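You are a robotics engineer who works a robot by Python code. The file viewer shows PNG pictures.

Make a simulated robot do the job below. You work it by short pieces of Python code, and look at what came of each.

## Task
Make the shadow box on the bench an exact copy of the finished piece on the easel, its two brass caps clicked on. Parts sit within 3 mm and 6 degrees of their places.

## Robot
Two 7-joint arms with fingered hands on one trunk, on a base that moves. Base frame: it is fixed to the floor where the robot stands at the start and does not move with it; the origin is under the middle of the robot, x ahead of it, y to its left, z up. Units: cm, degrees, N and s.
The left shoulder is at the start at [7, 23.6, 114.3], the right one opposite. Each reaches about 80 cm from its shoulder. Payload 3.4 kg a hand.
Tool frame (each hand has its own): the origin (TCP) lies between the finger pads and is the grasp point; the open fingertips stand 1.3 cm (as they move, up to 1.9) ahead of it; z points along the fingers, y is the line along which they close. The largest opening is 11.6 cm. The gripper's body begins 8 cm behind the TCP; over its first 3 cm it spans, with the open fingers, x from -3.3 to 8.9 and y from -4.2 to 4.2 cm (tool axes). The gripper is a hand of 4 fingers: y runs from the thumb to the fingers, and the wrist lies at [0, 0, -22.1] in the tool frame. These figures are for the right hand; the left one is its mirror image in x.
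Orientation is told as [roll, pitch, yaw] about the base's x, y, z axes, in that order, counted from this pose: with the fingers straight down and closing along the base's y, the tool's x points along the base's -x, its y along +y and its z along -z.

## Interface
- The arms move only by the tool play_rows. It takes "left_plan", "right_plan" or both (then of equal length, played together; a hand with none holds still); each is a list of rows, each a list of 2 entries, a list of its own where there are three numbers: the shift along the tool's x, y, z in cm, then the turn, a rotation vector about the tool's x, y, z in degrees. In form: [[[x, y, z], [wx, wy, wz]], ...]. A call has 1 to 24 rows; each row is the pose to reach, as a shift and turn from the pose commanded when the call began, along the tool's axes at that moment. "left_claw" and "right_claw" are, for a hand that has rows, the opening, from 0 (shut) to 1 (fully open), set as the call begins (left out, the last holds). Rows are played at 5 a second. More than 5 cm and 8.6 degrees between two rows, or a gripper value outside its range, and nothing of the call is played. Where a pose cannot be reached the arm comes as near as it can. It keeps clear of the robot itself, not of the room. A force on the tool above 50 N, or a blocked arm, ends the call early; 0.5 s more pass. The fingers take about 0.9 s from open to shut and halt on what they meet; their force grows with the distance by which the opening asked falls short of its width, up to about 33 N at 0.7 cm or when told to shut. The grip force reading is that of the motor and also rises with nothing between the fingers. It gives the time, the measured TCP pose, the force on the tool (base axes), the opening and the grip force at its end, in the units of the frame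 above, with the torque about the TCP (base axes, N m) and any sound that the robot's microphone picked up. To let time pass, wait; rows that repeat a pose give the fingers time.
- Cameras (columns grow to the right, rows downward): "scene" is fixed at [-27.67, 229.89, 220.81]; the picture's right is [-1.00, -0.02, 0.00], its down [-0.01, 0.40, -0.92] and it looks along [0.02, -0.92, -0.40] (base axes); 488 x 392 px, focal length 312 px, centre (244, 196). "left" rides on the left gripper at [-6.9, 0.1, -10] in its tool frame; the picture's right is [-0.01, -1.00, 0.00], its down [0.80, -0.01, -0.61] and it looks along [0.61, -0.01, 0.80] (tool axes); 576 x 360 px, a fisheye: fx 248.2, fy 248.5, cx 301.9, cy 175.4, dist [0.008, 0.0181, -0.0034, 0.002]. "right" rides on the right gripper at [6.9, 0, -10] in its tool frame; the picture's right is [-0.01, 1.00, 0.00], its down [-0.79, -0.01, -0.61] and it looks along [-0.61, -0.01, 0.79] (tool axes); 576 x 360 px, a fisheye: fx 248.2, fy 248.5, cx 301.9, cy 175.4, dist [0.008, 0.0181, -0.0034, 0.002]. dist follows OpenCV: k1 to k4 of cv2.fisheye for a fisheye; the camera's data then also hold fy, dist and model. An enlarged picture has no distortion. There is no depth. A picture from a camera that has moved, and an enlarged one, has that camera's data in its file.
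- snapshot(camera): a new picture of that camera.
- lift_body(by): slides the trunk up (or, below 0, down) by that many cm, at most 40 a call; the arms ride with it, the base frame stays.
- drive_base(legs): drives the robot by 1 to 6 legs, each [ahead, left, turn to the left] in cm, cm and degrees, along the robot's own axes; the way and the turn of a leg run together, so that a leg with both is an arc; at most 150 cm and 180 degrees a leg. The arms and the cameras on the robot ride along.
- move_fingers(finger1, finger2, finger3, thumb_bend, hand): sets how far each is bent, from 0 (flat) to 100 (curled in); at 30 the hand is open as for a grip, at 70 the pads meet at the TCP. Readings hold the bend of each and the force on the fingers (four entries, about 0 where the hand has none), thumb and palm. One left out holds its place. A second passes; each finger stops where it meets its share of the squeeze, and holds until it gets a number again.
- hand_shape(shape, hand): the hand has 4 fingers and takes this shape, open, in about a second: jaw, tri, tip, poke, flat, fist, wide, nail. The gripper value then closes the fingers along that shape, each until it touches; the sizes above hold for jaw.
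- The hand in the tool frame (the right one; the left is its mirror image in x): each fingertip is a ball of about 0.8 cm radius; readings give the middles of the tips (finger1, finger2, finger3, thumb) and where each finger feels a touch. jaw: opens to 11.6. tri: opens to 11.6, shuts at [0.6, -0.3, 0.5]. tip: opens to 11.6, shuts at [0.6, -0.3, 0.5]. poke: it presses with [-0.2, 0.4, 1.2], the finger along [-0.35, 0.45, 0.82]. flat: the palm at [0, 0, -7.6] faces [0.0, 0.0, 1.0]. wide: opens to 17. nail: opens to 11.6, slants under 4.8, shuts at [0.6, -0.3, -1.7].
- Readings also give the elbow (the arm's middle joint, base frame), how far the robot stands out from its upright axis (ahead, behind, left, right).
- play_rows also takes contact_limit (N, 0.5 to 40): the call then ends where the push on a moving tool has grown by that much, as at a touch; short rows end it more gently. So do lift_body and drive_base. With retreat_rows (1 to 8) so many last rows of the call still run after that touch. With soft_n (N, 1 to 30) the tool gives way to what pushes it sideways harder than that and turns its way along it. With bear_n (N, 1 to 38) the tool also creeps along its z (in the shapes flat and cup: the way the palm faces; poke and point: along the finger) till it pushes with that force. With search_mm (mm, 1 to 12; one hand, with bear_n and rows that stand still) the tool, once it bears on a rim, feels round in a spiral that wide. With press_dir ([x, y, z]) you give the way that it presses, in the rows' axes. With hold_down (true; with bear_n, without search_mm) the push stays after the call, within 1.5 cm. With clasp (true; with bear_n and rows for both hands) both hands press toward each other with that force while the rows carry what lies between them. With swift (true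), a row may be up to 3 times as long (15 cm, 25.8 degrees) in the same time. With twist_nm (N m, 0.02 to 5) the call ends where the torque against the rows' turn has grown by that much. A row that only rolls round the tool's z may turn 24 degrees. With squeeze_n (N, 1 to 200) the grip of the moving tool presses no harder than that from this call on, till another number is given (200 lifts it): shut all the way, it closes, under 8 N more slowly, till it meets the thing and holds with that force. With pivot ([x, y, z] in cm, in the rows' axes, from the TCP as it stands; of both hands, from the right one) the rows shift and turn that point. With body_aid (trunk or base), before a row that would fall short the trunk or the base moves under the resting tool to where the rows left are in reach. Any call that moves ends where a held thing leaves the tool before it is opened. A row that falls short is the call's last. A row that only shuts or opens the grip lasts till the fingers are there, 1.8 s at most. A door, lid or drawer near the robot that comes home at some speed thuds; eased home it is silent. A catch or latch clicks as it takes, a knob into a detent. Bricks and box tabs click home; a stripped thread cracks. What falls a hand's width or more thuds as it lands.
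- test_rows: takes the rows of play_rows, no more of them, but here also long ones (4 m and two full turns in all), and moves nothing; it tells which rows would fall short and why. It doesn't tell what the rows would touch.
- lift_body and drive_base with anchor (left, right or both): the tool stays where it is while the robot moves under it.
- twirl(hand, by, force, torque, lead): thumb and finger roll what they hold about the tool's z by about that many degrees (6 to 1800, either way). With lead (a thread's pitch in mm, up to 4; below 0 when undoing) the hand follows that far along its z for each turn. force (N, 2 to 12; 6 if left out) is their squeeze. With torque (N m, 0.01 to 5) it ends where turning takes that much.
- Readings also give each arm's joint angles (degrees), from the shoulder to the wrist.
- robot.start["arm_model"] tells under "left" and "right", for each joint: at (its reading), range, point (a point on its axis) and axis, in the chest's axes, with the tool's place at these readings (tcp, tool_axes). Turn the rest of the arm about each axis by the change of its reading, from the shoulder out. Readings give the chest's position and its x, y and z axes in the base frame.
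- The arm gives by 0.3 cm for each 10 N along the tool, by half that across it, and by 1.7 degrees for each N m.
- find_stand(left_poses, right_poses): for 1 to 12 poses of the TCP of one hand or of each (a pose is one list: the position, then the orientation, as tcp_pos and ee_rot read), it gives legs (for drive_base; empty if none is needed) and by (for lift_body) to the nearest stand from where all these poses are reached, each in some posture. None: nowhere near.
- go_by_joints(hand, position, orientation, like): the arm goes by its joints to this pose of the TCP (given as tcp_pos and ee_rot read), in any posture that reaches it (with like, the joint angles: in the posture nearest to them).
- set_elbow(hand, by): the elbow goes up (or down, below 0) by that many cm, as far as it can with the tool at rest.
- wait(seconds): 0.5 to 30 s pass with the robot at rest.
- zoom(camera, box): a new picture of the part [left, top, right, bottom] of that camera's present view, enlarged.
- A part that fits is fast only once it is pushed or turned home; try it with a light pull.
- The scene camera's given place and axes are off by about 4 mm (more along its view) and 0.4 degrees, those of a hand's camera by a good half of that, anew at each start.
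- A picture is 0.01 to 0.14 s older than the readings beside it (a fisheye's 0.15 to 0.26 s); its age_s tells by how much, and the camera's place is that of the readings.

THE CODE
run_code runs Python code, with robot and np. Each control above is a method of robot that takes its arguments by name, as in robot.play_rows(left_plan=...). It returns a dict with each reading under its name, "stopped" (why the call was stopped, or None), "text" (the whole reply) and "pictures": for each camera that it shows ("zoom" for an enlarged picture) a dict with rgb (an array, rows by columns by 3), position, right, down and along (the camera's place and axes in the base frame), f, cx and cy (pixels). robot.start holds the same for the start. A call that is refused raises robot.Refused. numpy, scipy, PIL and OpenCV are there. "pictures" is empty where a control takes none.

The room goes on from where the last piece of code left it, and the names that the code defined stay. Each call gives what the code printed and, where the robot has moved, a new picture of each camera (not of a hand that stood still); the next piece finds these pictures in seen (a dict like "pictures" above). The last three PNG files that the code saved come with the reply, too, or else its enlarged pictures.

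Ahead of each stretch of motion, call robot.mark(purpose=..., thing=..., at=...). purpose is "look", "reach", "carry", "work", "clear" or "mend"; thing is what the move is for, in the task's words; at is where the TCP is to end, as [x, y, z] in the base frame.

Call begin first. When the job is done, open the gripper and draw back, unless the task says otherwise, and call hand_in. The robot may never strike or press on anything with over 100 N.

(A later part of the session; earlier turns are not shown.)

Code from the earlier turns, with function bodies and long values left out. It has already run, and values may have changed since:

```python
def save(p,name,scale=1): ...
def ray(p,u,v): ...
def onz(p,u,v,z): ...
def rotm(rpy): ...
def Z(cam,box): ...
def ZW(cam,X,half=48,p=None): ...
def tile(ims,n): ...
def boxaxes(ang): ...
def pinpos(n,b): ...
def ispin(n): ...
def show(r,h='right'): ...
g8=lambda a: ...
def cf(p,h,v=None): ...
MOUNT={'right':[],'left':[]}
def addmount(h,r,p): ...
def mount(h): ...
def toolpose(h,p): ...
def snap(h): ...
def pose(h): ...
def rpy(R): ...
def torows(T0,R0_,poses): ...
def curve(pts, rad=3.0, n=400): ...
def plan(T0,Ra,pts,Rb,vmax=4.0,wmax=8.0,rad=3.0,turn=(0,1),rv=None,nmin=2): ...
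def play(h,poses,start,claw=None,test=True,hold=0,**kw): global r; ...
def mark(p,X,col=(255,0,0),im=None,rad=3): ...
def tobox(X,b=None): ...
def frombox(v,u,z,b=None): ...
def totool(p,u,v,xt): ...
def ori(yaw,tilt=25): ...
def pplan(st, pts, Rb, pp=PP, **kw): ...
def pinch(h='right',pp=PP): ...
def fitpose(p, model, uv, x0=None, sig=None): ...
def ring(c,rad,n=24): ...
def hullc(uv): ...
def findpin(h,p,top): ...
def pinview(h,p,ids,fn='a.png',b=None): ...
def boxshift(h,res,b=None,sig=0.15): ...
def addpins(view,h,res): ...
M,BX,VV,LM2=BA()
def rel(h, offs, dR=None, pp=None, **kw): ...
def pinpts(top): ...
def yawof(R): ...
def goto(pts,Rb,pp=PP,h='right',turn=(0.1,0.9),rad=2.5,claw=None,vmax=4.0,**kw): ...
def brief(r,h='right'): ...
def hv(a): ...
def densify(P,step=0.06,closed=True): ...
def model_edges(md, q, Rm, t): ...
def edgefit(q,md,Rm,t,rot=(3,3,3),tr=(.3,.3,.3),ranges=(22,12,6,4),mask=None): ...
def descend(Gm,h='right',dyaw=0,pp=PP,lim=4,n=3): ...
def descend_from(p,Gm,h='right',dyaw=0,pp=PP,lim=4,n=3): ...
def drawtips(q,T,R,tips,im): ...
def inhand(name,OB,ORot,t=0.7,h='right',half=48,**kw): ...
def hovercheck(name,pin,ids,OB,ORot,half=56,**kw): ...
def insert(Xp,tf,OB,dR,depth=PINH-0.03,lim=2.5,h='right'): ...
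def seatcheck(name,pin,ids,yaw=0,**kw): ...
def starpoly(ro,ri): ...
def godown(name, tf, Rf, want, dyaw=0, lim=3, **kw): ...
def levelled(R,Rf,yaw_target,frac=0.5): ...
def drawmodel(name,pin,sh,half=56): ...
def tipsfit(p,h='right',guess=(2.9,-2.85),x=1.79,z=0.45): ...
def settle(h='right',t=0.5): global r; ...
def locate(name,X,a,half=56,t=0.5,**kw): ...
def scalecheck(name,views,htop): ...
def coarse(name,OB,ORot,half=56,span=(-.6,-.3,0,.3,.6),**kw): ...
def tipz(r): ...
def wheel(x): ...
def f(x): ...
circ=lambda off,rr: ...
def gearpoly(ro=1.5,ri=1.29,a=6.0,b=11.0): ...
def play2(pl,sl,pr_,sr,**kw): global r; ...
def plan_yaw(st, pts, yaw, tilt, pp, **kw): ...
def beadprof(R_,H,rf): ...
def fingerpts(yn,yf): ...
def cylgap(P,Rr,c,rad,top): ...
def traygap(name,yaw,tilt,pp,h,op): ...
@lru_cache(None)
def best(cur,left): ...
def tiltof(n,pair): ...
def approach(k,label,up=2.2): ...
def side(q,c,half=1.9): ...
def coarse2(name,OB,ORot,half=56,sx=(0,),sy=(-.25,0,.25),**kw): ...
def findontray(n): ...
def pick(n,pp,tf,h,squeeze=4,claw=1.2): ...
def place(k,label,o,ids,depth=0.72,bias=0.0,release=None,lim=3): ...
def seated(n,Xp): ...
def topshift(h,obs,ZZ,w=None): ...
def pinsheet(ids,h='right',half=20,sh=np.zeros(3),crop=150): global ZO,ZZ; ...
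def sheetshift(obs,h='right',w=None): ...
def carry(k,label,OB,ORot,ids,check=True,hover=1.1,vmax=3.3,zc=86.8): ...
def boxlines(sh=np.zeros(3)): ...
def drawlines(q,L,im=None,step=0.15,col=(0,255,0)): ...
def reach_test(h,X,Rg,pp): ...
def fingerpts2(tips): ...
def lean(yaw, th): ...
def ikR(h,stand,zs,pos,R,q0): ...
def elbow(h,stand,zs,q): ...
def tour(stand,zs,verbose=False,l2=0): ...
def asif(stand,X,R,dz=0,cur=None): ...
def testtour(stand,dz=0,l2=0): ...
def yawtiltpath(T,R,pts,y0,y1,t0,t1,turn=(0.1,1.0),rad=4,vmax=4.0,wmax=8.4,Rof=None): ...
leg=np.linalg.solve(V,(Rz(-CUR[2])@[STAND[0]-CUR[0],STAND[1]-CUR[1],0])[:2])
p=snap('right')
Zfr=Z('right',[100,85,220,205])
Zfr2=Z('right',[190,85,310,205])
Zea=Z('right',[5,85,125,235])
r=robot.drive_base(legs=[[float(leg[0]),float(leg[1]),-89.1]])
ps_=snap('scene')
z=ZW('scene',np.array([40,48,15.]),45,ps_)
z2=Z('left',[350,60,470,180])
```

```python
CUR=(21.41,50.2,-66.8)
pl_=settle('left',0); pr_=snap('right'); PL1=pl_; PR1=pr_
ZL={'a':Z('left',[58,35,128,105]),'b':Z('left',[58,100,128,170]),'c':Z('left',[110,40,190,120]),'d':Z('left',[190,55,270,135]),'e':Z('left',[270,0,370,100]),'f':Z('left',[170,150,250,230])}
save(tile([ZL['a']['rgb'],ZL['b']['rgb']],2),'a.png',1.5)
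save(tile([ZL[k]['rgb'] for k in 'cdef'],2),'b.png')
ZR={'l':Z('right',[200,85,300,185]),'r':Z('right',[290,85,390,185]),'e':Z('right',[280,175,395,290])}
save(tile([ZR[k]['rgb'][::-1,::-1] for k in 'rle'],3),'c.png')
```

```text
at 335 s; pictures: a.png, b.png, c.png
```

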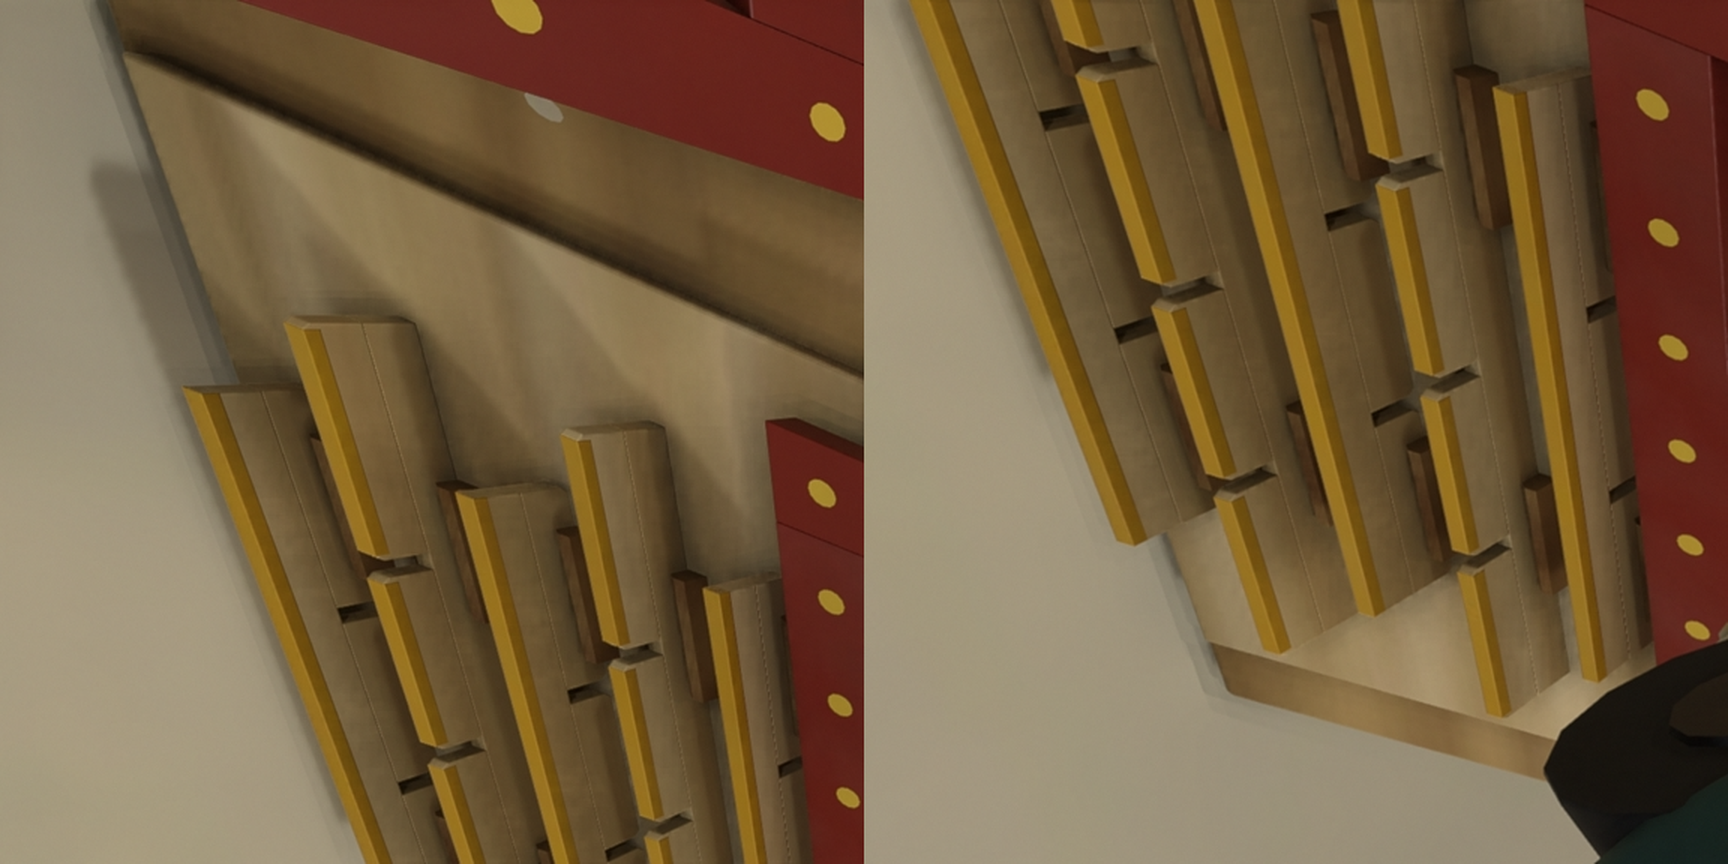

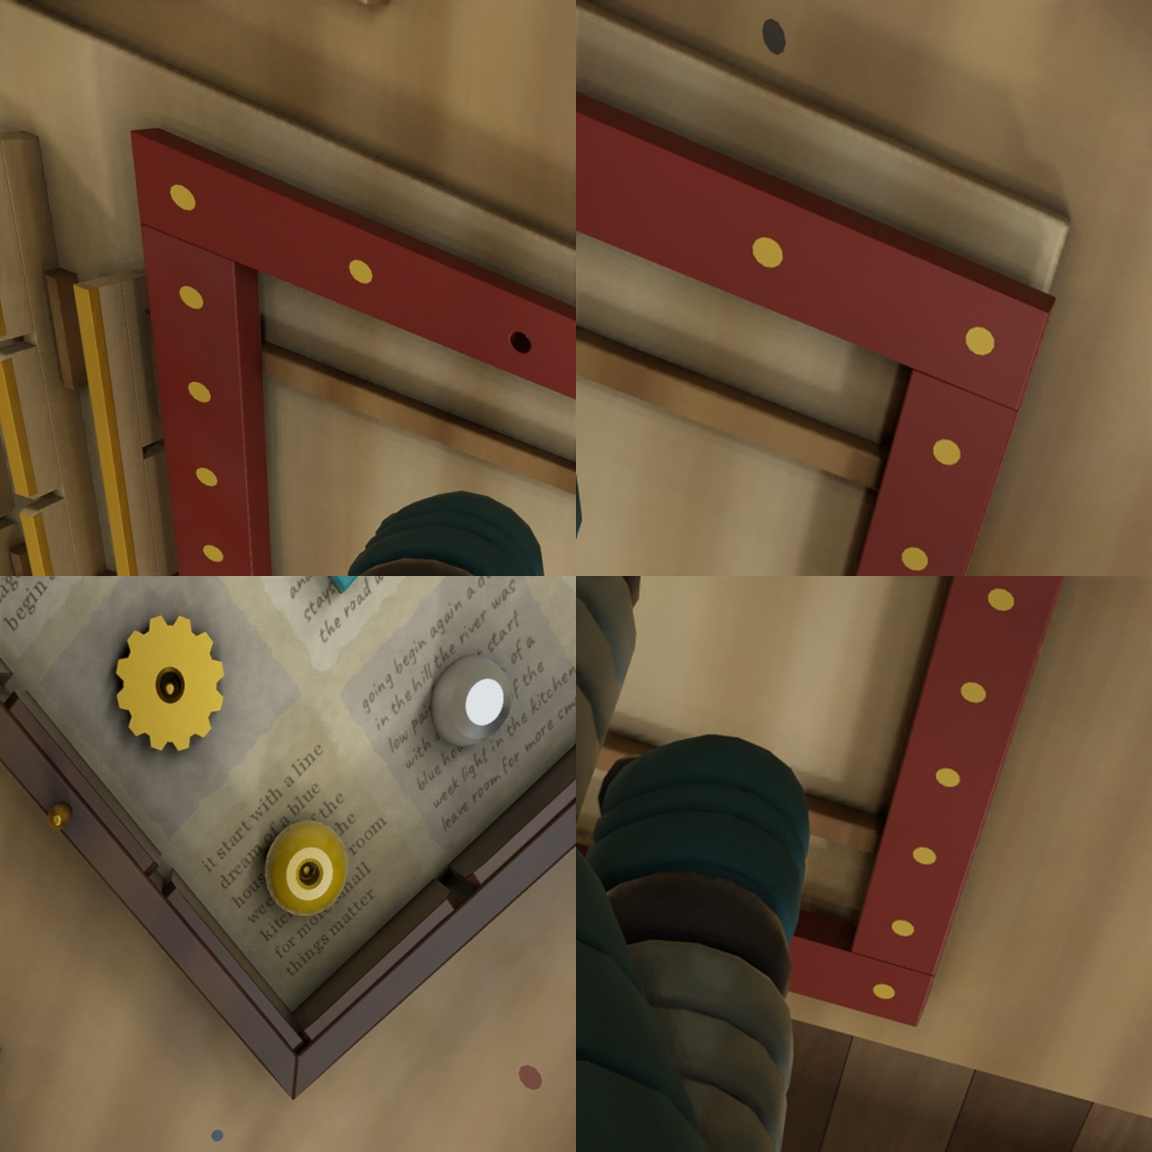

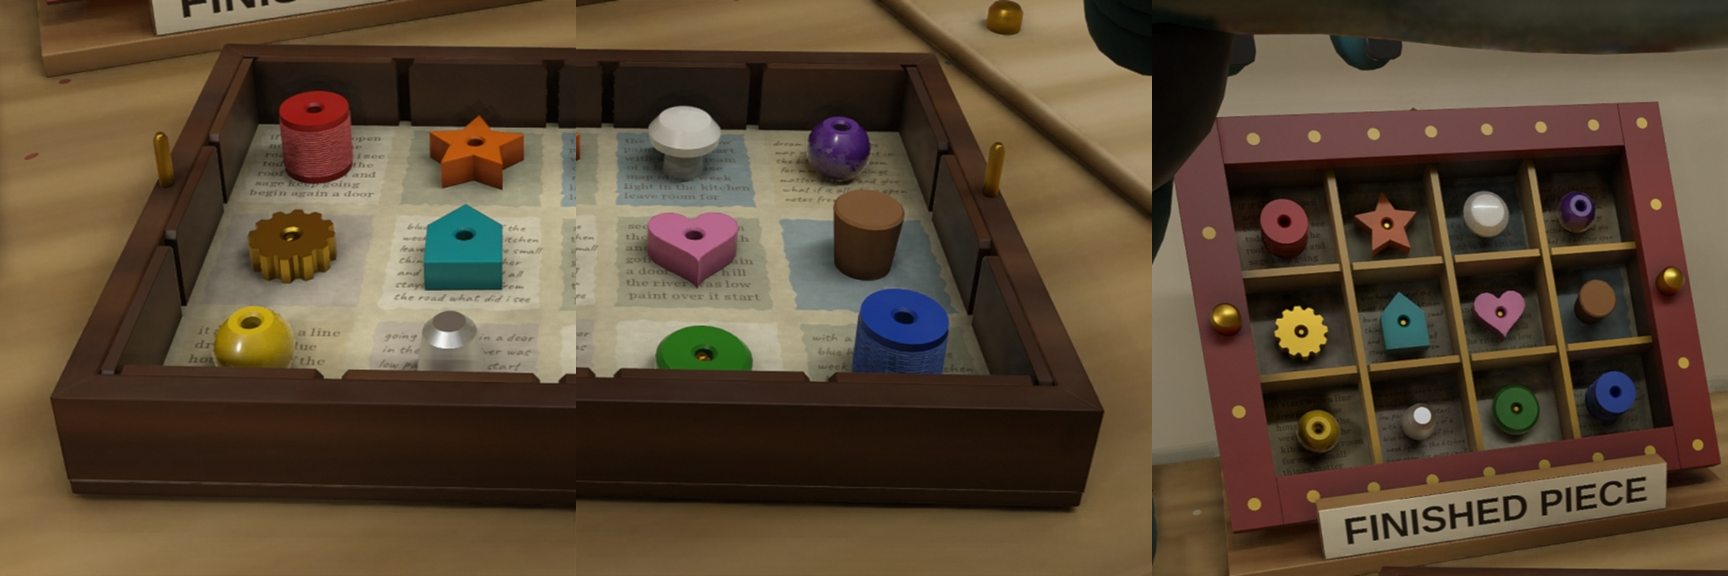

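```python
qa=cf(ZL['a'],'left'); qb=cf(ZL['b'],'left')
A_=lambda u,v,z:onz(qa,u/1.5,v/1.5,z); B_=lambda u,v,z:onz(qb,(u-864)/1.5,v/1.5,z)
E0={'S3':(193,389),'L2':(294,326),'S2':(465,494),'L1':(570,437),'S1':(712,591)}
E1={'S3':(1126,543),'L2':(1275,652),'S2':(1364,614),'L1':(1495,715),'S1':(1591,680)}
for z in (83.0,83.3):
    print(z)
    for k in E0:
        a,b=A_(*E0[k],z),B_(*E1[k],z); print(k,a,b,'len',round(np.linalg.norm(a-b),2),'mid',(a+b)/2,'ang',round(np.degrees(np.arctan2(*(b-a)[1::-1])),2))
    print([B_(*p_,z) for p_ in ((1385,172),(1430,385),(1463,563))]); print([B_(*p_,z) for p_ in ((1072,57),(1150,293),(1212,486))])
    print('thick',A_(562,434,z)-A_(579,440,z),A_(184,386,z)-A_(203,392,z))
# heights along the vertical edges
def onplane(q,u,v,P0,n):
    o_,d_=ray(q,u,v); return o_+d_*((np.array(P0)-o_)@n)/(d_@n)
X=A_(579,440,83.0); print('L1 face',[onplane(qa,u/1.5,v/1.5,X,np.array([1,0,0.])) for u,v in ((590,440),(625,431),(665,428))])
print('board corner',A_(127,53,80.5),'bench edge',A_(110,0,80.1),B_(1232,693,80.1))
print('blocks',[A_(*p_,81.3) for p_ in ((672,573),(686,570))],[B_(*p_,81.3) for p_ in ((1455,70),(1478,222),(1523,480),(1540,590))])
# box check in the left view
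qe=cf(ZL['e'],'left'); im=drawlines(qe,boxlines(np.array([0,0,.2])),step=.3); im=mark(qe,np.array([pinpos(n,BX)+[0,0,.2] for n in ('p10','p20')]),im=im)
ims=[im]+[drawlines(cf(ZR[k],'right'),boxlines(np.array([0,0,.2])),step=.5) for k in 'lr']
save(tile(ims,3),'a.png')
```

```text
83.0
S3 [108.41  35.76  83.  ] [108.67  54.87  83.  ] len 19.12 mid [108.54  45.32  83.  ] ang 89.24
L2 [105.34  32.92  83.  ] [105.56  57.8   83.  ] len 24.88 mid [105.45  45.36  83.  ] ang 89.5
S2 [102.29  35.82  83.  ] [102.62  54.98  83.  ] len 19.17 mid [102.46  45.4   83.  ] ang 89.02
L1 [99.18 32.96 83.  ] [99.5  57.89 83.  ] len 24.94 mid [99.34 45.43 83.  ] ang 89.28
S1 [96.16 35.93 83.  ] [96.39 55.01 83.  ] len 19.09 mid [96.28 45.47 83.  ] ang 89.29
[array([99.23, 39.29, 83.  ]), array([99.27, 45.4 , 83.  ]), array([99.44, 51.62, 83.  ])]
[array([105.6 ,  39.21,  83.  ]), array([105.65,  45.38,  83.  ]), array([105.74,  51.56,  83.  ])]
thick [0.4  0.02 0.  ] [0.42 0.03 0.  ]
83.3
S3 [108.08  35.6   83.3 ] [108.33  54.55  83.3 ] len 18.95 mid [108.2   45.08  83.3 ] ang 89.24
L2 [105.03  32.79  83.3 ] [105.25  57.46  83.3 ] len 24.67 mid [105.14  45.12  83.3 ] ang 89.5
S2 [102.01  35.66  83.3 ] [102.34  54.66  83.3 ] len 19.0 mid [102.18  45.16  83.3 ] ang 89.02
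L1 [98.93 32.82 83.3 ] [99.24 57.54 83.3 ] len 24.72 mid [99.08 45.18 83.3 ] ang 89.28
S1 [95.93 35.77 83.3 ] [96.16 54.69 83.3 ] len 18.92 mid [96.05 45.23 83.3 ] ang 89.29
[array([98.98, 39.1 , 83.3 ]), array([99.02, 45.16, 83.3 ]), array([99.19, 51.33, 83.3 ])]
[array([105.29,  39.02,  83.3 ]), array([105.34,  45.14,  83.3 ]), array([105.43,  51.26,  83.3 ])]
thick [0.4  0.02 0.  ] [0.42 0.03 0.  ]
L1 face [array([98.97, 32.97, 82.66]), array([98.97, 32.83, 81.48]), array([98.97, 32.85, 80.08])]
board corner [109.67  28.8   80.5 ] bench edge [110.04  27.88  80.1 ] [110.4   63.86  80.1 ]
blocks [array([98.53, 36.74, 81.3 ]), array([98.11, 36.46, 81.3 ])] [array([98.53, 36.77, 81.3 ]), array([98.64, 40.86, 81.3 ]), array([98.69, 49.18, 81.3 ]), array([98.78, 53.46, 81.3 ])]
at 335 s; pictures: a.png
```

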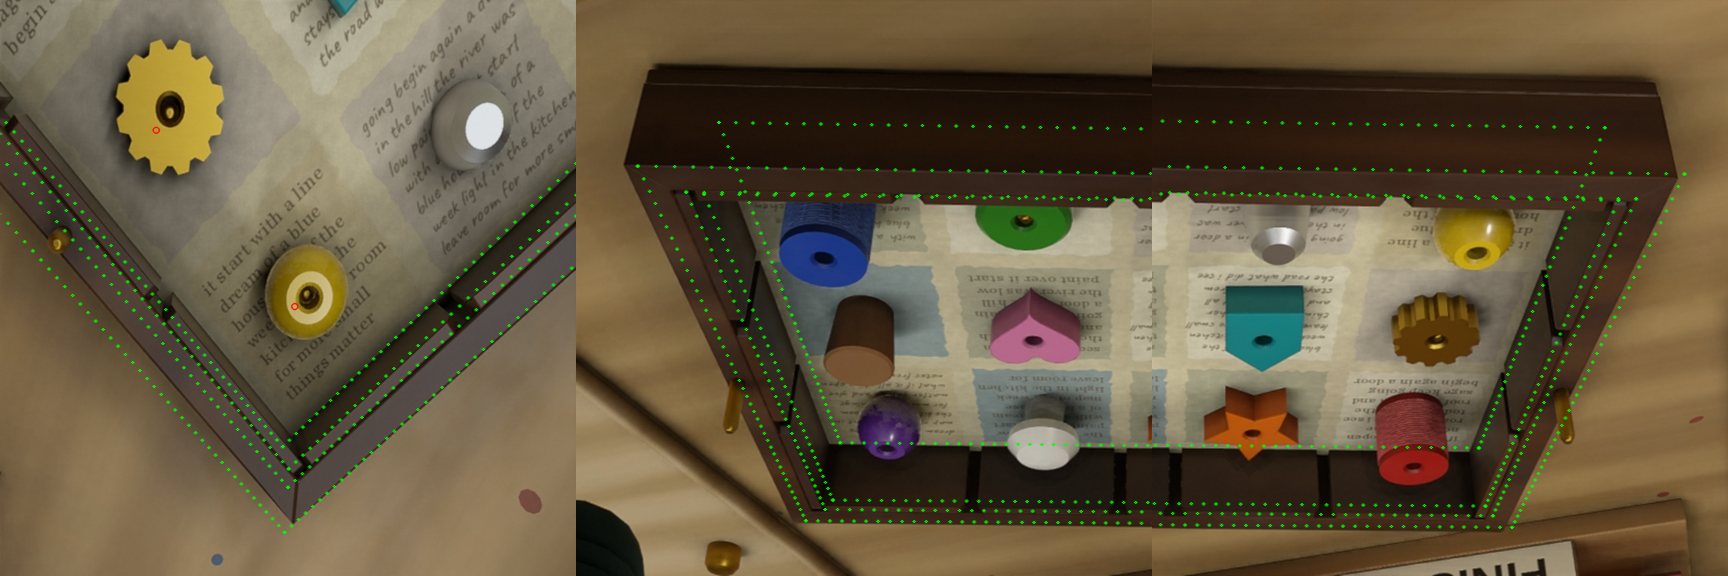

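```python
def totW(h='left'):
    return pose(h)
PL_=np.array([0,0,0.48])
print(len(MOUNT['left']),mount('left')[0])
G=np.array([98.9,48.0,83.1]); Rg=rotm([0,0,-90.7])
robot.mark(purpose='reach',thing='first long divider',at=[float(x) for x in G-Rg@PL_])
goto([[85,42,97],G+[0,0,6],G+[0,0,3.2]],Rg,pp=PL_,h='left',turn=(0.05,0.7),rad=4,claw=1.15/11.6,squeeze_n=10); show(r,'left')
pl_=settle('left'); show(r,'left'); save(pl_,'a.png',2)
```

```text
3 [-6.85  0.01 -9.87]
t 339.1 stopped None tcp [98.66, 48.1, 86.77] [0.0, 0.1, -90.8] F [-0.3, 0.1, 0.6] Tq [0.0, -0.02, -0.01] w 0.92 grip 0.0
  tips [[-1.9, 1.43, 0.49], [1.88, 1.46, 0.51], [1.88, -1.32, 0.47], [-1.9, -1.31, 0.41]] bend [66.0, 66.0, 66.0, 67.0] ff [0.0, 0.1, 0.1, 0.1, 0.1, 0.0] q [85.4, 92.4, -95.9, 59.2, -84.6, 81.0, -147.5]
  >> left joints allow a turn about the tool's z of: [20.0, -320.0]
t 339.6 stopped None tcp [98.66, 48.11, 86.77] [0.0, 0.1, -90.8] F [0.0, 0.1, 0.2] Tq [-0.02, 0.01, 0.0] w 0.92 grip 0.0
  tips [[-1.9, 1.43, 0.49], [1.88, 1.46, 0.51], [1.88, -1.32, 0.47], [-1.9, -1.31, 0.41]] bend [66.0, 66.0, 66.0, 67.0] ff [0.0, 0.0, 0.0, 0.0, 0.0, 0.0] q [85.4, 92.4, -95.9, 59.1, -84.6, 81.1, -147.5]
at 340 s; pictures: scene, left, a.png
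```

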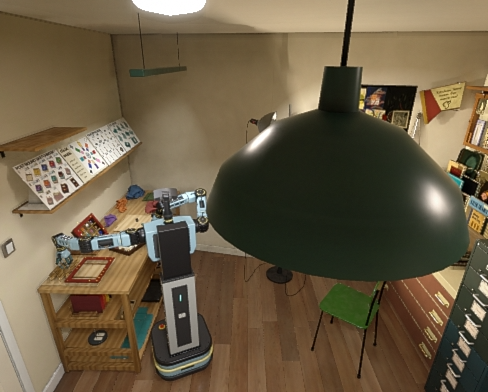

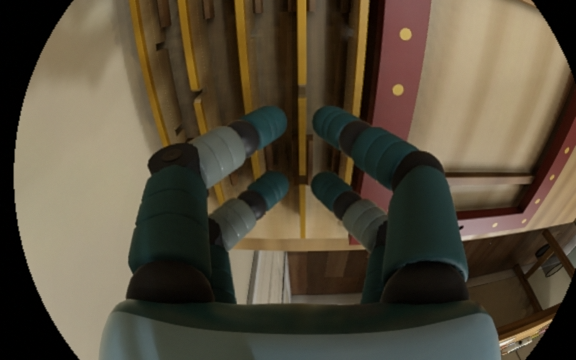

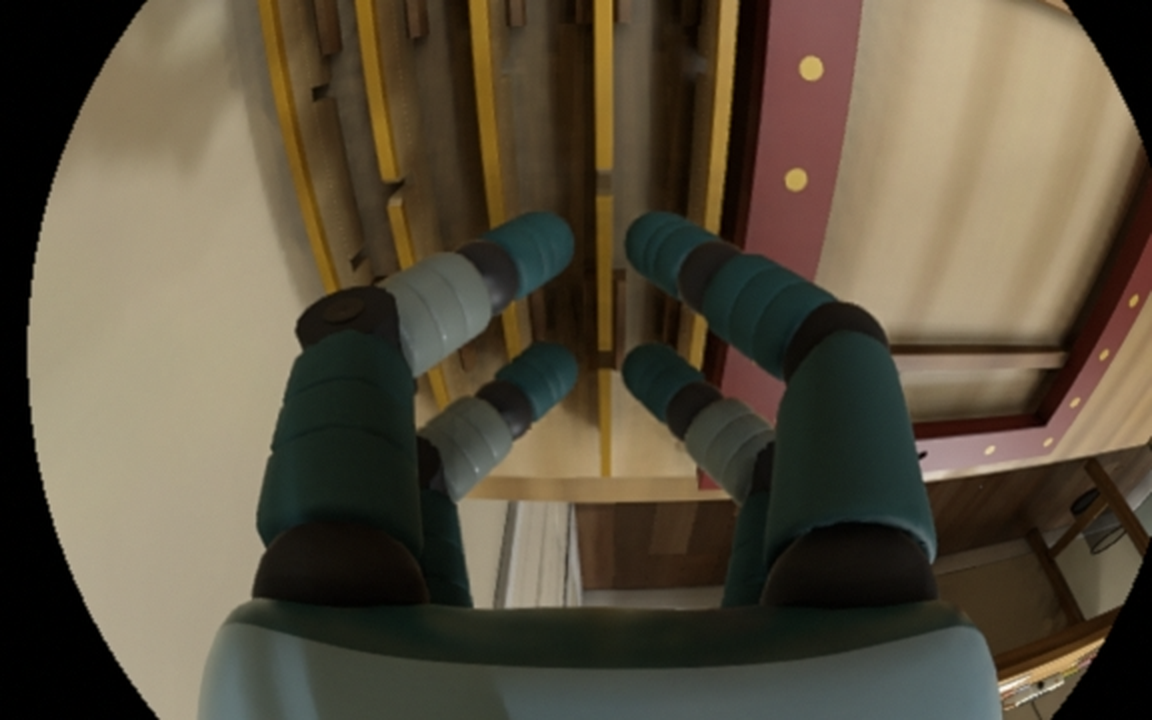

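```python
PL2=pl_
Z2={'a':Z('left',[262,55,342,135]),'b':Z('left',[262,162,342,242]),'c':Z('left',[262,0,342,80]),'d':Z('left',[130,10,230,110]),'e':Z('left',[40,0,160,120]),'f':Z('left',[365,15,445,95])}
save(tile([Z2[k]['rgb'] for k in 'abcdef'],3),'a.png')
```

```text
at 340 s; pictures: a.png
```

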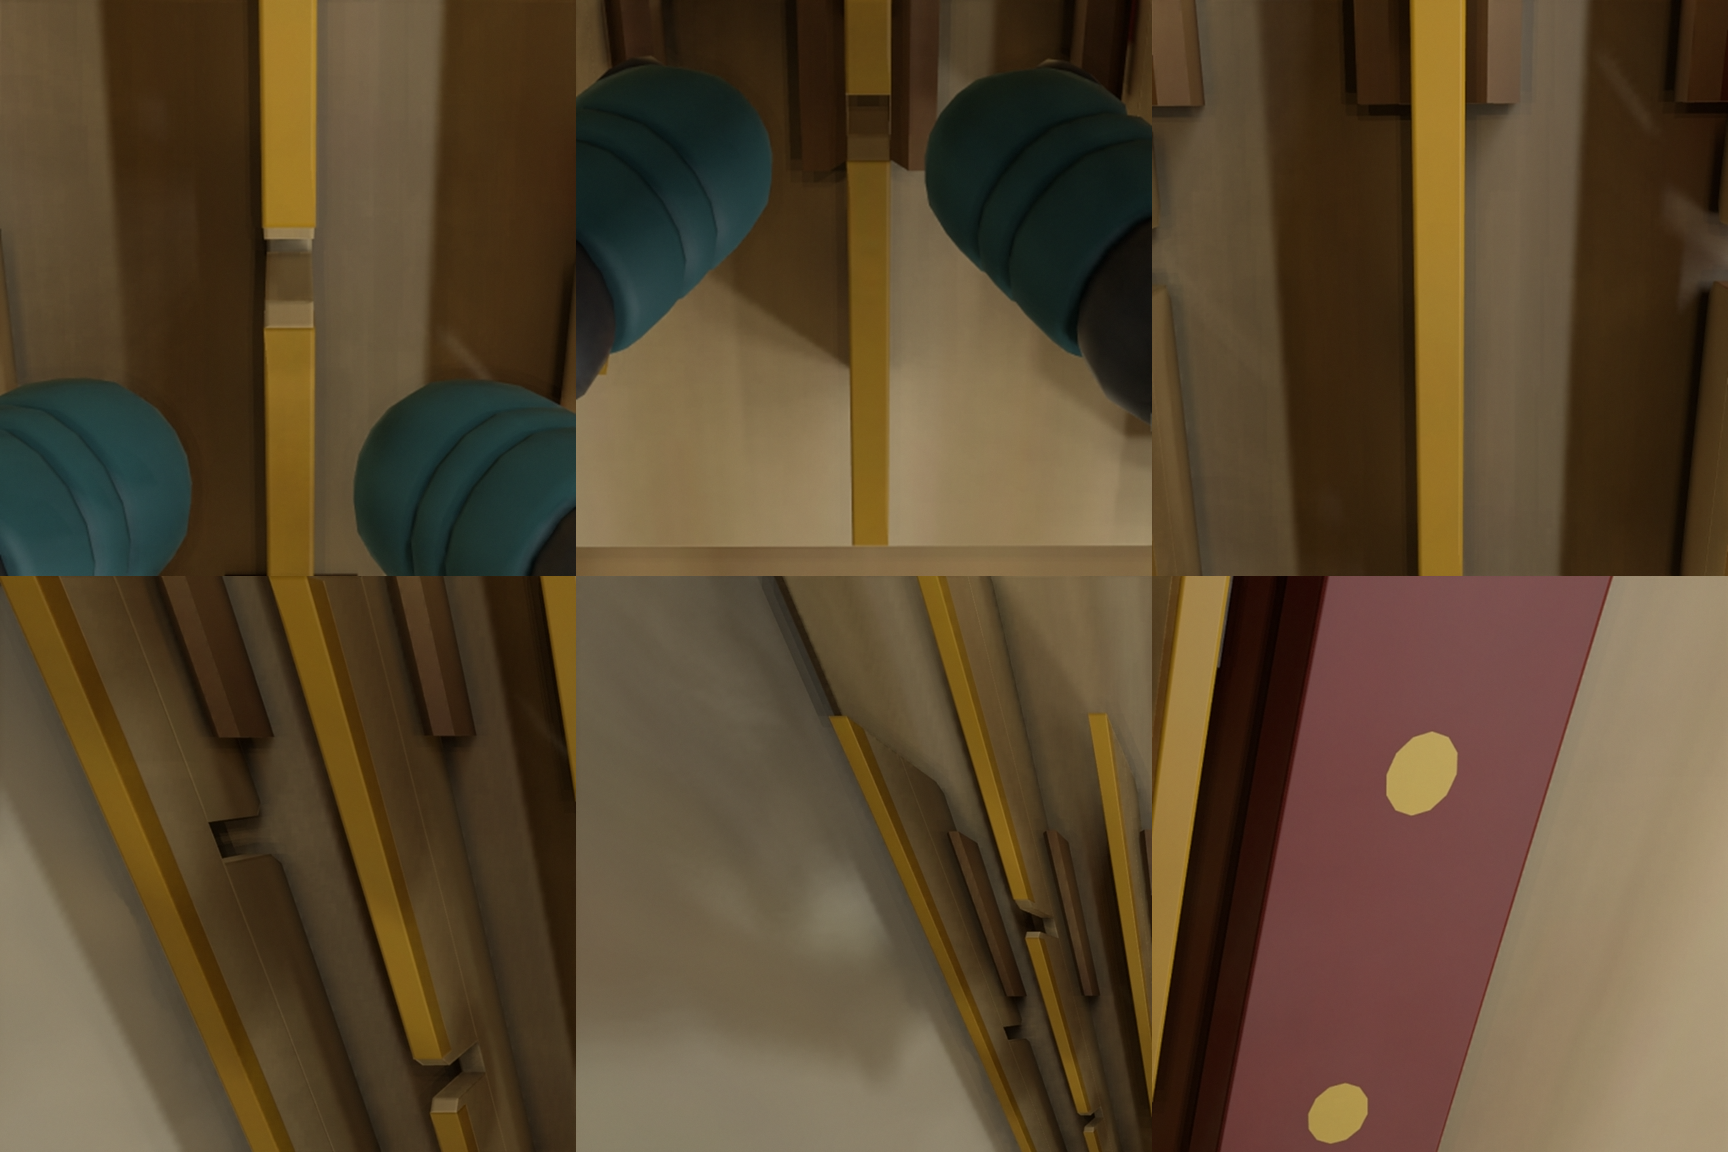

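```python
T,R=toolpose('left',PL2); qa=cf(Z2['a'],'left'); qb=cf(Z2['b'],'left'); qc=cf(Z2['c'],'left')
for z in (83.2,83.5,83.8):
    a1,a2=onz(qa,289,228,z),onz(qa,289.5,326,z); b1,b2=onz(qb,868.5-576,95,z),onz(qb,869-576,161,z); e_=onz(qb,870-576,545,z); c_=onz(qc,1438-1152,5,z)
    print(z,'pitch',np.linalg.norm((a1+a2)/2-(b1+b2)/2),'mouth',np.linalg.norm(a1-a2),np.linalg.norm(b1-b2),'end',np.linalg.norm(e_-(a1+a2)/2),'thick',np.linalg.norm(onz(qa,263,228,z)-onz(qa,315.5,228,z)))
    print('   ',[np.round(R.T@(x-T),2) for x in (c_,(a1+a2)/2,(b1+b2)/2,e_)],(a1+a2)/2)
# the fingers' inner edges in the same camera model
def ontool(q,u,v,zt): return R.T@(onplane(q,u,v,T+R@[0,0,zt],R[:,2])-T)
print('near',ontool(qa,192,490,.47),ontool(qa,354,490,.47),'far',ontool(qb,772-576,165,.47),ontool(qb,925-576,172,.47))
print(np.degrees(M['left'][:3]),M['left'][3:])
```

```text
83.2 pitch 6.272145278044265 mouth 0.8129704948744443 0.8292636498324683 end 12.71511248870935 thick 0.43093432721396296
    [array([-7.42, -0.09,  3.51]), array([-2.45, -0.15,  3.52]), array([ 3.82, -0.23,  3.53]), array([10.26, -0.31,  3.54])] [98.38 45.47 83.2 ]
83.5 pitch 6.130495774669849 mouth 0.7946104503040231 0.8105356422755619 end 12.42795565647202 thick 0.4212021493496339
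    [array([-7.41, -0.09,  3.21]), array([-2.55, -0.15,  3.22]), array([ 3.58, -0.23,  3.23]), array([ 9.88, -0.3 ,  3.24])] [98.37 45.37 83.5 ]
83.8 pitch 5.988846271295434 mouth 0.7762504057336093 0.7918076347186555 end 12.140798824234698 thick 0.41146997148531905
    [array([-7.39, -0.09,  2.91]), array([-2.65, -0.15,  2.92]), array([ 3.34, -0.23,  2.93]), array([ 9.49, -0.3 ,  2.94])] [98.37 45.27 83.8 ]
near [-1.96  0.52  0.47] [-1.97 -0.61  0.47] far [1.75 0.53 0.47] [ 1.81 -0.65  0.47]
[-0.01 -0.14  0.06] [0.11 0.07 0.16]
at 340 s; pictures: none, as the robot has not moved
```

```python
def xz(q,u,v):
    o_,d_=ray(q,u,v); return o_[[0,2]],d_[[0,2]]/np.linalg.norm(d_[[0,2]])
def x2(a,b):
    t=np.linalg.solve(np.c_[a[1],-b[1]],b[0]-a[0]); return a[0]+a[1]*t[0]
qa1=cf(ZL['a'],'left'); qd=cf(Z2['d'],'left')
sh1=[xz(qa1,u/1.5,v/1.5) for u,v in ((92,190),(345,820))]; sh2=[xz(qd,u,v-576) for u,v in ((2,792),(180,1148))]
print([x2(a,b) for a in sh1 for b in sh2])
print('S3 top',x2(xz(qa1,193/1.5,389/1.5),xz(qd,135,860-576)),'L2 top',x2(xz(qa1,294/1.5,326/1.5),xz(qd,361,860-576)))
qe2=cf(Z2['e'],'left'); print('bench edge',x2(xz(qa1,110/1.5,2/1.5),xz(qe2,778-576,2)))
for n_,(q_,u,v) in {'S3':(qd,135,284),'L2':(qd,361,284),'S3end':(qe2,838-576,716-576),'S2end':(qe2,1098-576,714-576)}.items(): print(n_,onz(q_,u,v,83.78))
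z=Z('left',[60,40,180,160]); save(np.uint8(np.clip((z['rgb'].astype(float)-60)*2.2,0,255)),'a.png',1.5)
```

```text
[array([110.24,  81.85]), array([110.23,  81.86]), array([110.22,  81.88]), array([110.2 ,  81.89])]
S3 top [107.11  84.17] L2 top [104.39  83.92]
bench edge [109.6   80.53]
S3 [107.39  42.35  83.78]
L2 [104.46  42.37  83.78]
S3end [107.3   35.99  83.78]
S2end [101.33  36.01  83.78]
at 340 s; pictures: a.png
```

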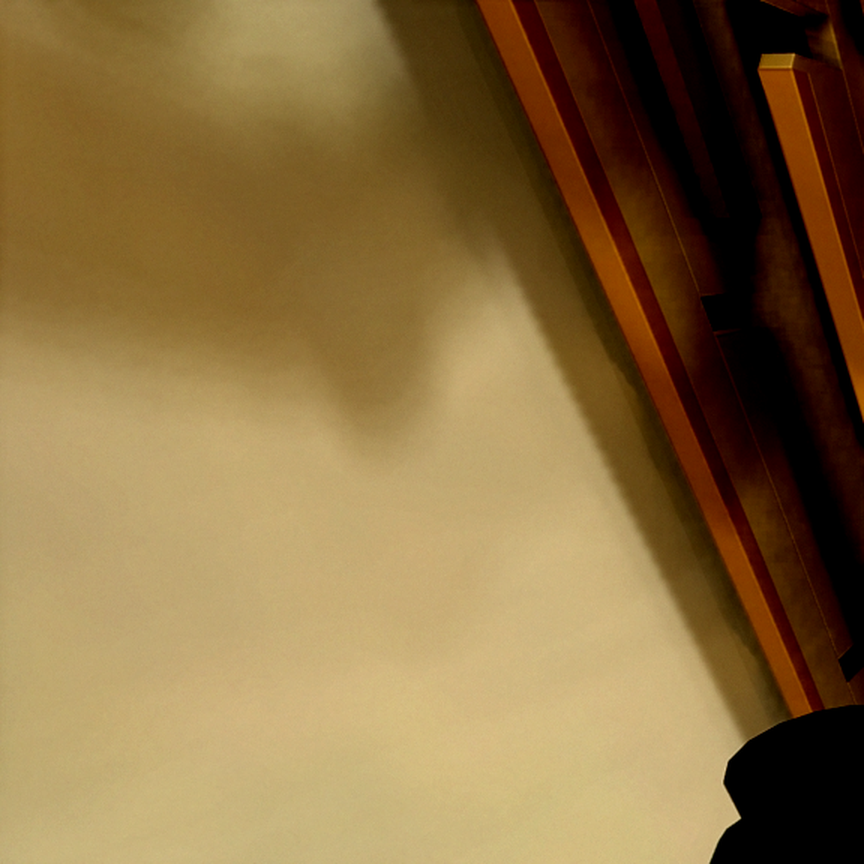

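```python
def tipsL(r): print('   tips',r['left_fingertips'],'ff',r['left_finger forces'][:5],'F',r['left_wrist_force'])
d=R@np.array([0.33,-0.14,2.97])
rel('left',[d*[.8,.8,.35],d*[1,1,.7],d],dR=R[:,2]*-0.7,contact_limit=4); brief(r,'left'); p=settle('left'); tipsL(r)
Z3={'a':Z('left',[262,80,342,160]),'b':Z('left',[262,160,342,240]),'c':Z('left',[252,195,352,295])}
save(tile([Z3[k]['rgb'] for k in 'abc'],3),'a.png')
```

```text
t 341.2 ok  F [-0.8, 0.1, -1.0] w 0.92 tips [-1.9, 1.43, 0.49] [-1.9, -1.31, 0.41] bend [66.0, 66.0, 66.0, 67.0] ff [0.0, 0.0, 0.0, 0.0, 0.1] q7 -148.2
   tips [[-1.9, 1.43, 0.49], [1.88, 1.46, 0.51], [1.88, -1.32, 0.47], [-1.9, -1.31, 0.41]] ff [0.0, 0.1, 0.0, 0.0, 0.1] F [-0.4, -0.1, -0.8]
at 342 s; pictures: scene, left, a.png
```

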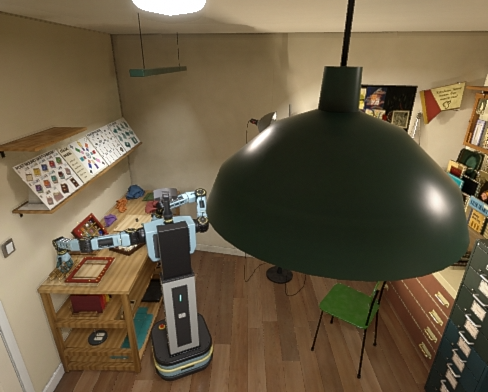

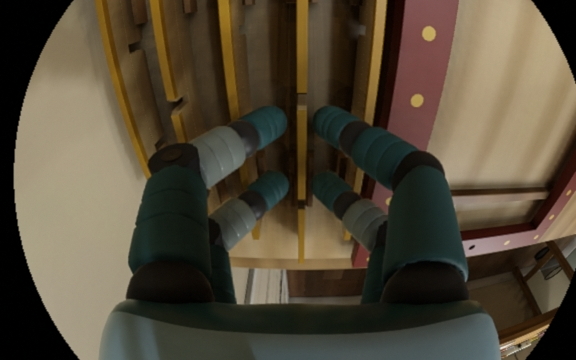

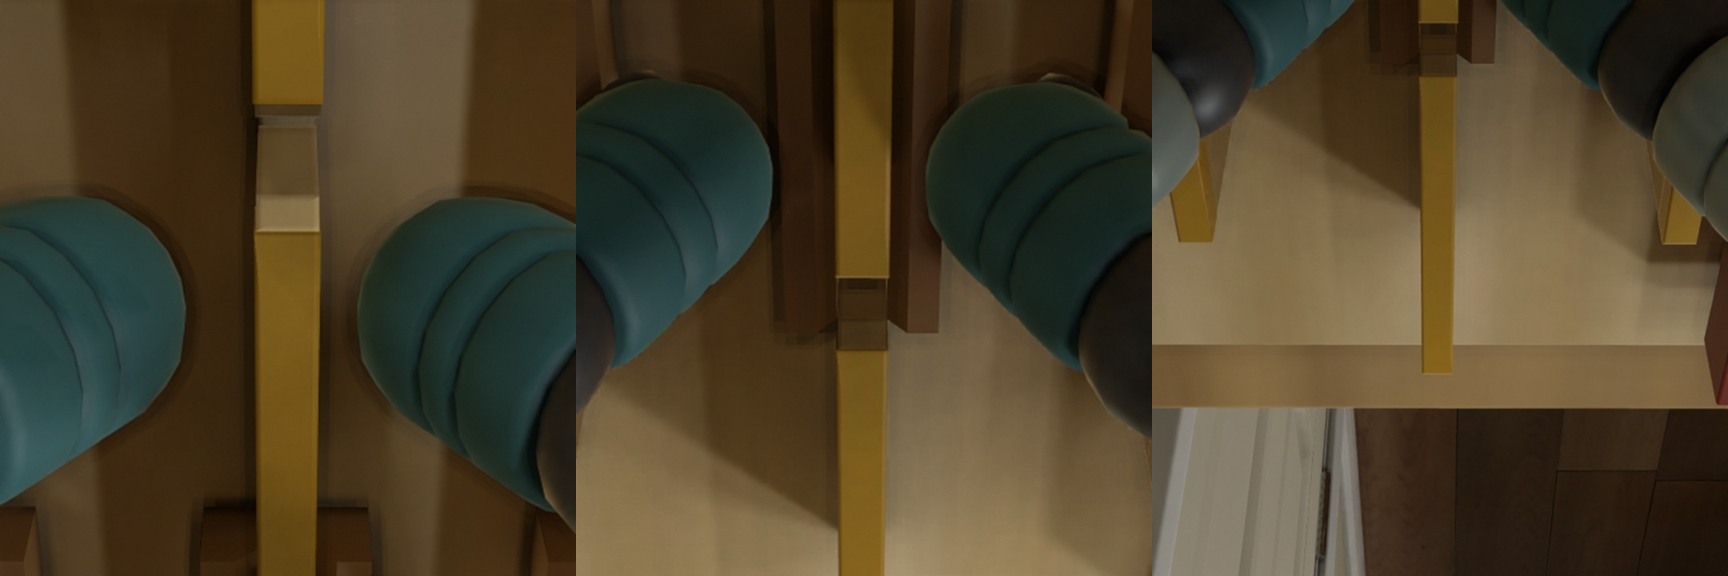

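```python
T,R=toolpose('left',p); qa=cf(Z3['a'],'left'); qb=cf(Z3['b'],'left'); qc=cf(Z3['c'],'left')
def stripfix(pts,s,T,R):
    # pts: (view,u,v) of points on the top face's middle line; s: their places along the strip. The top is taken as level in the tool frame.
    def f(zt): 
        P=np.array([R.T@(onplane(q,u,v,T+R@[0,0,zt],R[:,2])-T) for q,u,v in pts]); return P
    P=f(0.0); c=R.T@(pts[0][0]['position']-T); k=np.polyfit(s,P[:,0],1)[0]; zt=c[2]+(0-c[2])/abs(k); return f(zt)
P=stripfix([(qa,288,104),(qa,287.5,232),(qb,862.5-576,277),(qb,862-576,350),(qc,1437-1152,373)],[-.395,.395,5.605,6.395,12.15],T,R); print(P)
if -0.25<P[0,2]<0.2:
    rel('left',[R@[0,-0.07,0]]*2,claw=0.0,squeeze_n=10); p=settle('left'); brief(r,'left'); tipsL(r)
    Z3={'a':Z('left',[262,80,342,160]),'b':Z('left',[262,160,342,240]),'c':Z('left',[252,195,352,295])}
    save(tile([Z3[k]['rgb'] for k in 'abc'],3),'a.png')
```

```text
[[-3.41 -0.14  0.27]
 [-2.61 -0.15  0.27]
 [ 2.58 -0.17  0.27]
 [ 3.39 -0.18  0.27]
 [ 9.14 -0.2   0.27]]
at 342 s; pictures: none, as the robot has not moved
```

```python
rel('left',[R@[0,-0.1,0.22]]*2); rel('left',[[0,0,0]]*2,claw=0.0,squeeze_n=10); p=settle('left'); brief(r,'left'); tipsL(r)
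def zs3():
    global Z3,qa,qb,qc
    Z3={'a':Z('left',[262,80,342,160]),'b':Z('left',[262,160,342,240]),'c':Z('left',[252,195,352,295])}
    qa,qb,qc=[cf(Z3[k],'left') for k in 'abc']; save(tile([Z3[k]['rgb'] for k in 'abc'],3),'a.png')
zs3()
```

```text
t 343.9 ok  F [-0.5, -0.7, 0.2] w 0.0 tips [-1.94, 0.77, 0.46] [-1.9, -0.59, 0.51] bend [70.0, 70.0, 71.0, 70.0] ff [9.4, 9.5, 8.4, 0.0, 10.8] q7 -148.1
   tips [[-1.94, 0.77, 0.46], [1.88, 0.86, 0.41], [1.85, -0.7, 0.42], [-1.9, -0.59, 0.51]] ff [9.4, 9.5, 8.4, 0.0, 10.8] F [-0.5, -0.7, 0.2]
at 344 s; pictures: scene, left, a.png
```

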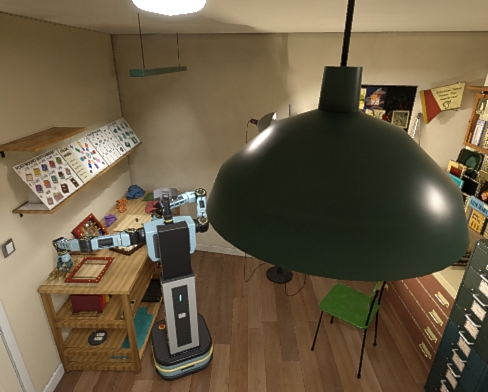

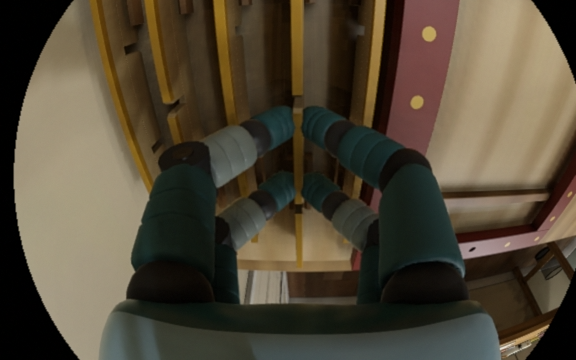

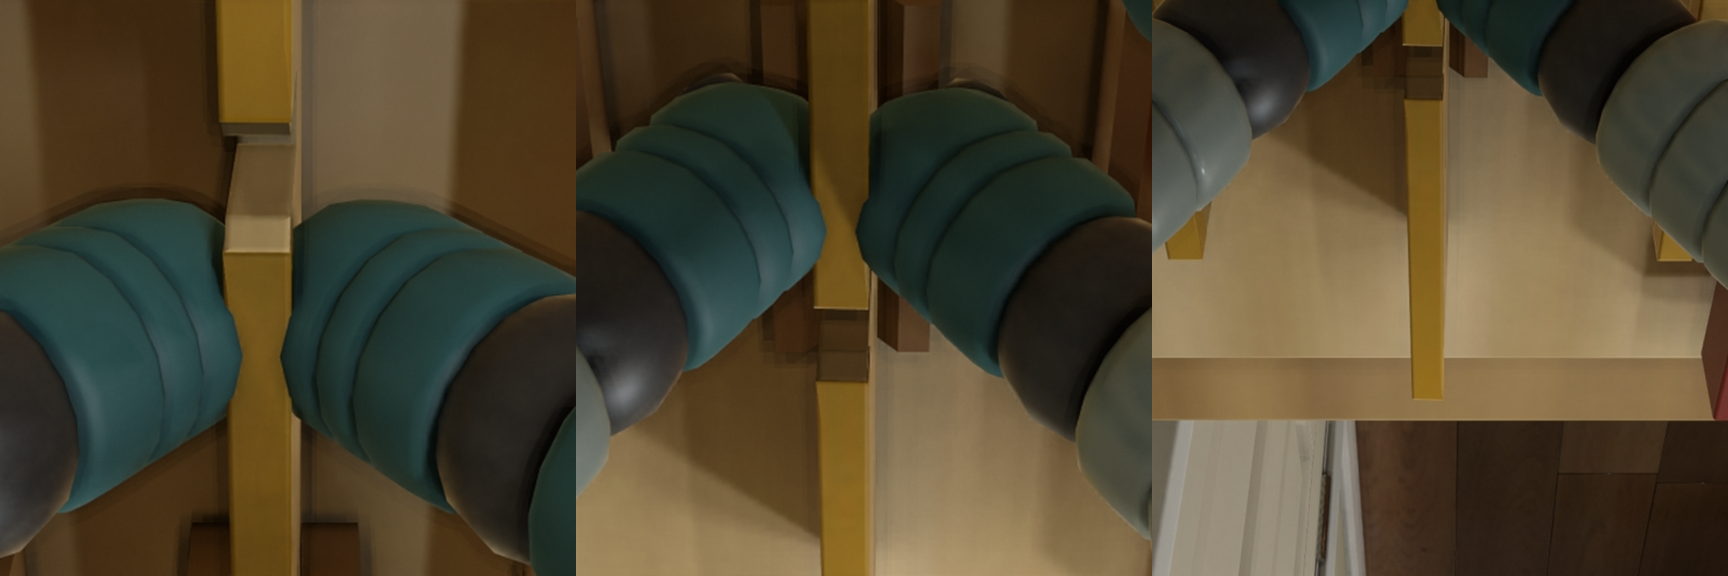

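```python
SB=np.array([-3.0,0.0,2.85])   # the divider's bottom middle in the tool frame
Rp=rotm([0,0,BX[3]-90]); Xh=frombox(3,0,84.9)
robot.mark(purpose='carry',thing='first long divider',at=[float(x) for x in frombox(3,0,80.95)-Rp@SB])
rel('left',[[0,0,.5],[0,0,1.1],[0,0,1.8]],contact_limit=8); brief(r,'left'); tipsL(r)
if not r['stopped']:
    T,R=pose('left'); X0=T+R@SB
    goto([np.r_[X0[:2],87.3],[81,38,87.3],frombox(3,3,87.3),Xh],Rp,pp=SB,h='left',turn=(0.25,0.85),rad=5,vmax=3.6); brief(r,'left'); p=settle('left'); tipsL(r); save(p,'b.png',2); zs3()
```

```text
t 345.1 ok  F [0.7, -0.2, 0.4] w 0.0 tips [-1.94, 0.77, 0.46] [-1.9, -0.59, 0.51] bend [70.0, 70.0, 71.0, 70.0] ff [9.9, 9.4, 9.2, 0.0, 10.2] q7 -147.5
   tips [[-1.94, 0.77, 0.46], [1.88, 0.86, 0.41], [1.85, -0.7, 0.42], [-1.9, -0.59, 0.51]] ff [9.9, 9.4, 9.2, 0.0, 10.2] F [0.7, -0.2, 0.4]
t 349.5 ok  F [0.2, 0.5, -0.1] w 0.0 tips [-1.94, 0.77, 0.46] [-1.82, -0.58, 0.43] bend [70.0, 70.0, 71.0, 70.0] ff [10.1, 8.8, 8.6, 0.0, 10.3] q7 -106.0
   tips [[-1.94, 0.77, 0.46], [1.87, 0.73, 0.36], [1.85, -0.7, 0.42], [-1.82, -0.58, 0.43]] ff [10.2, 8.8, 8.6, 0.1, 10.3] F [-0.2, -0.2, -0.6]
at 350 s; pictures: scene, left, b.png, a.png
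```

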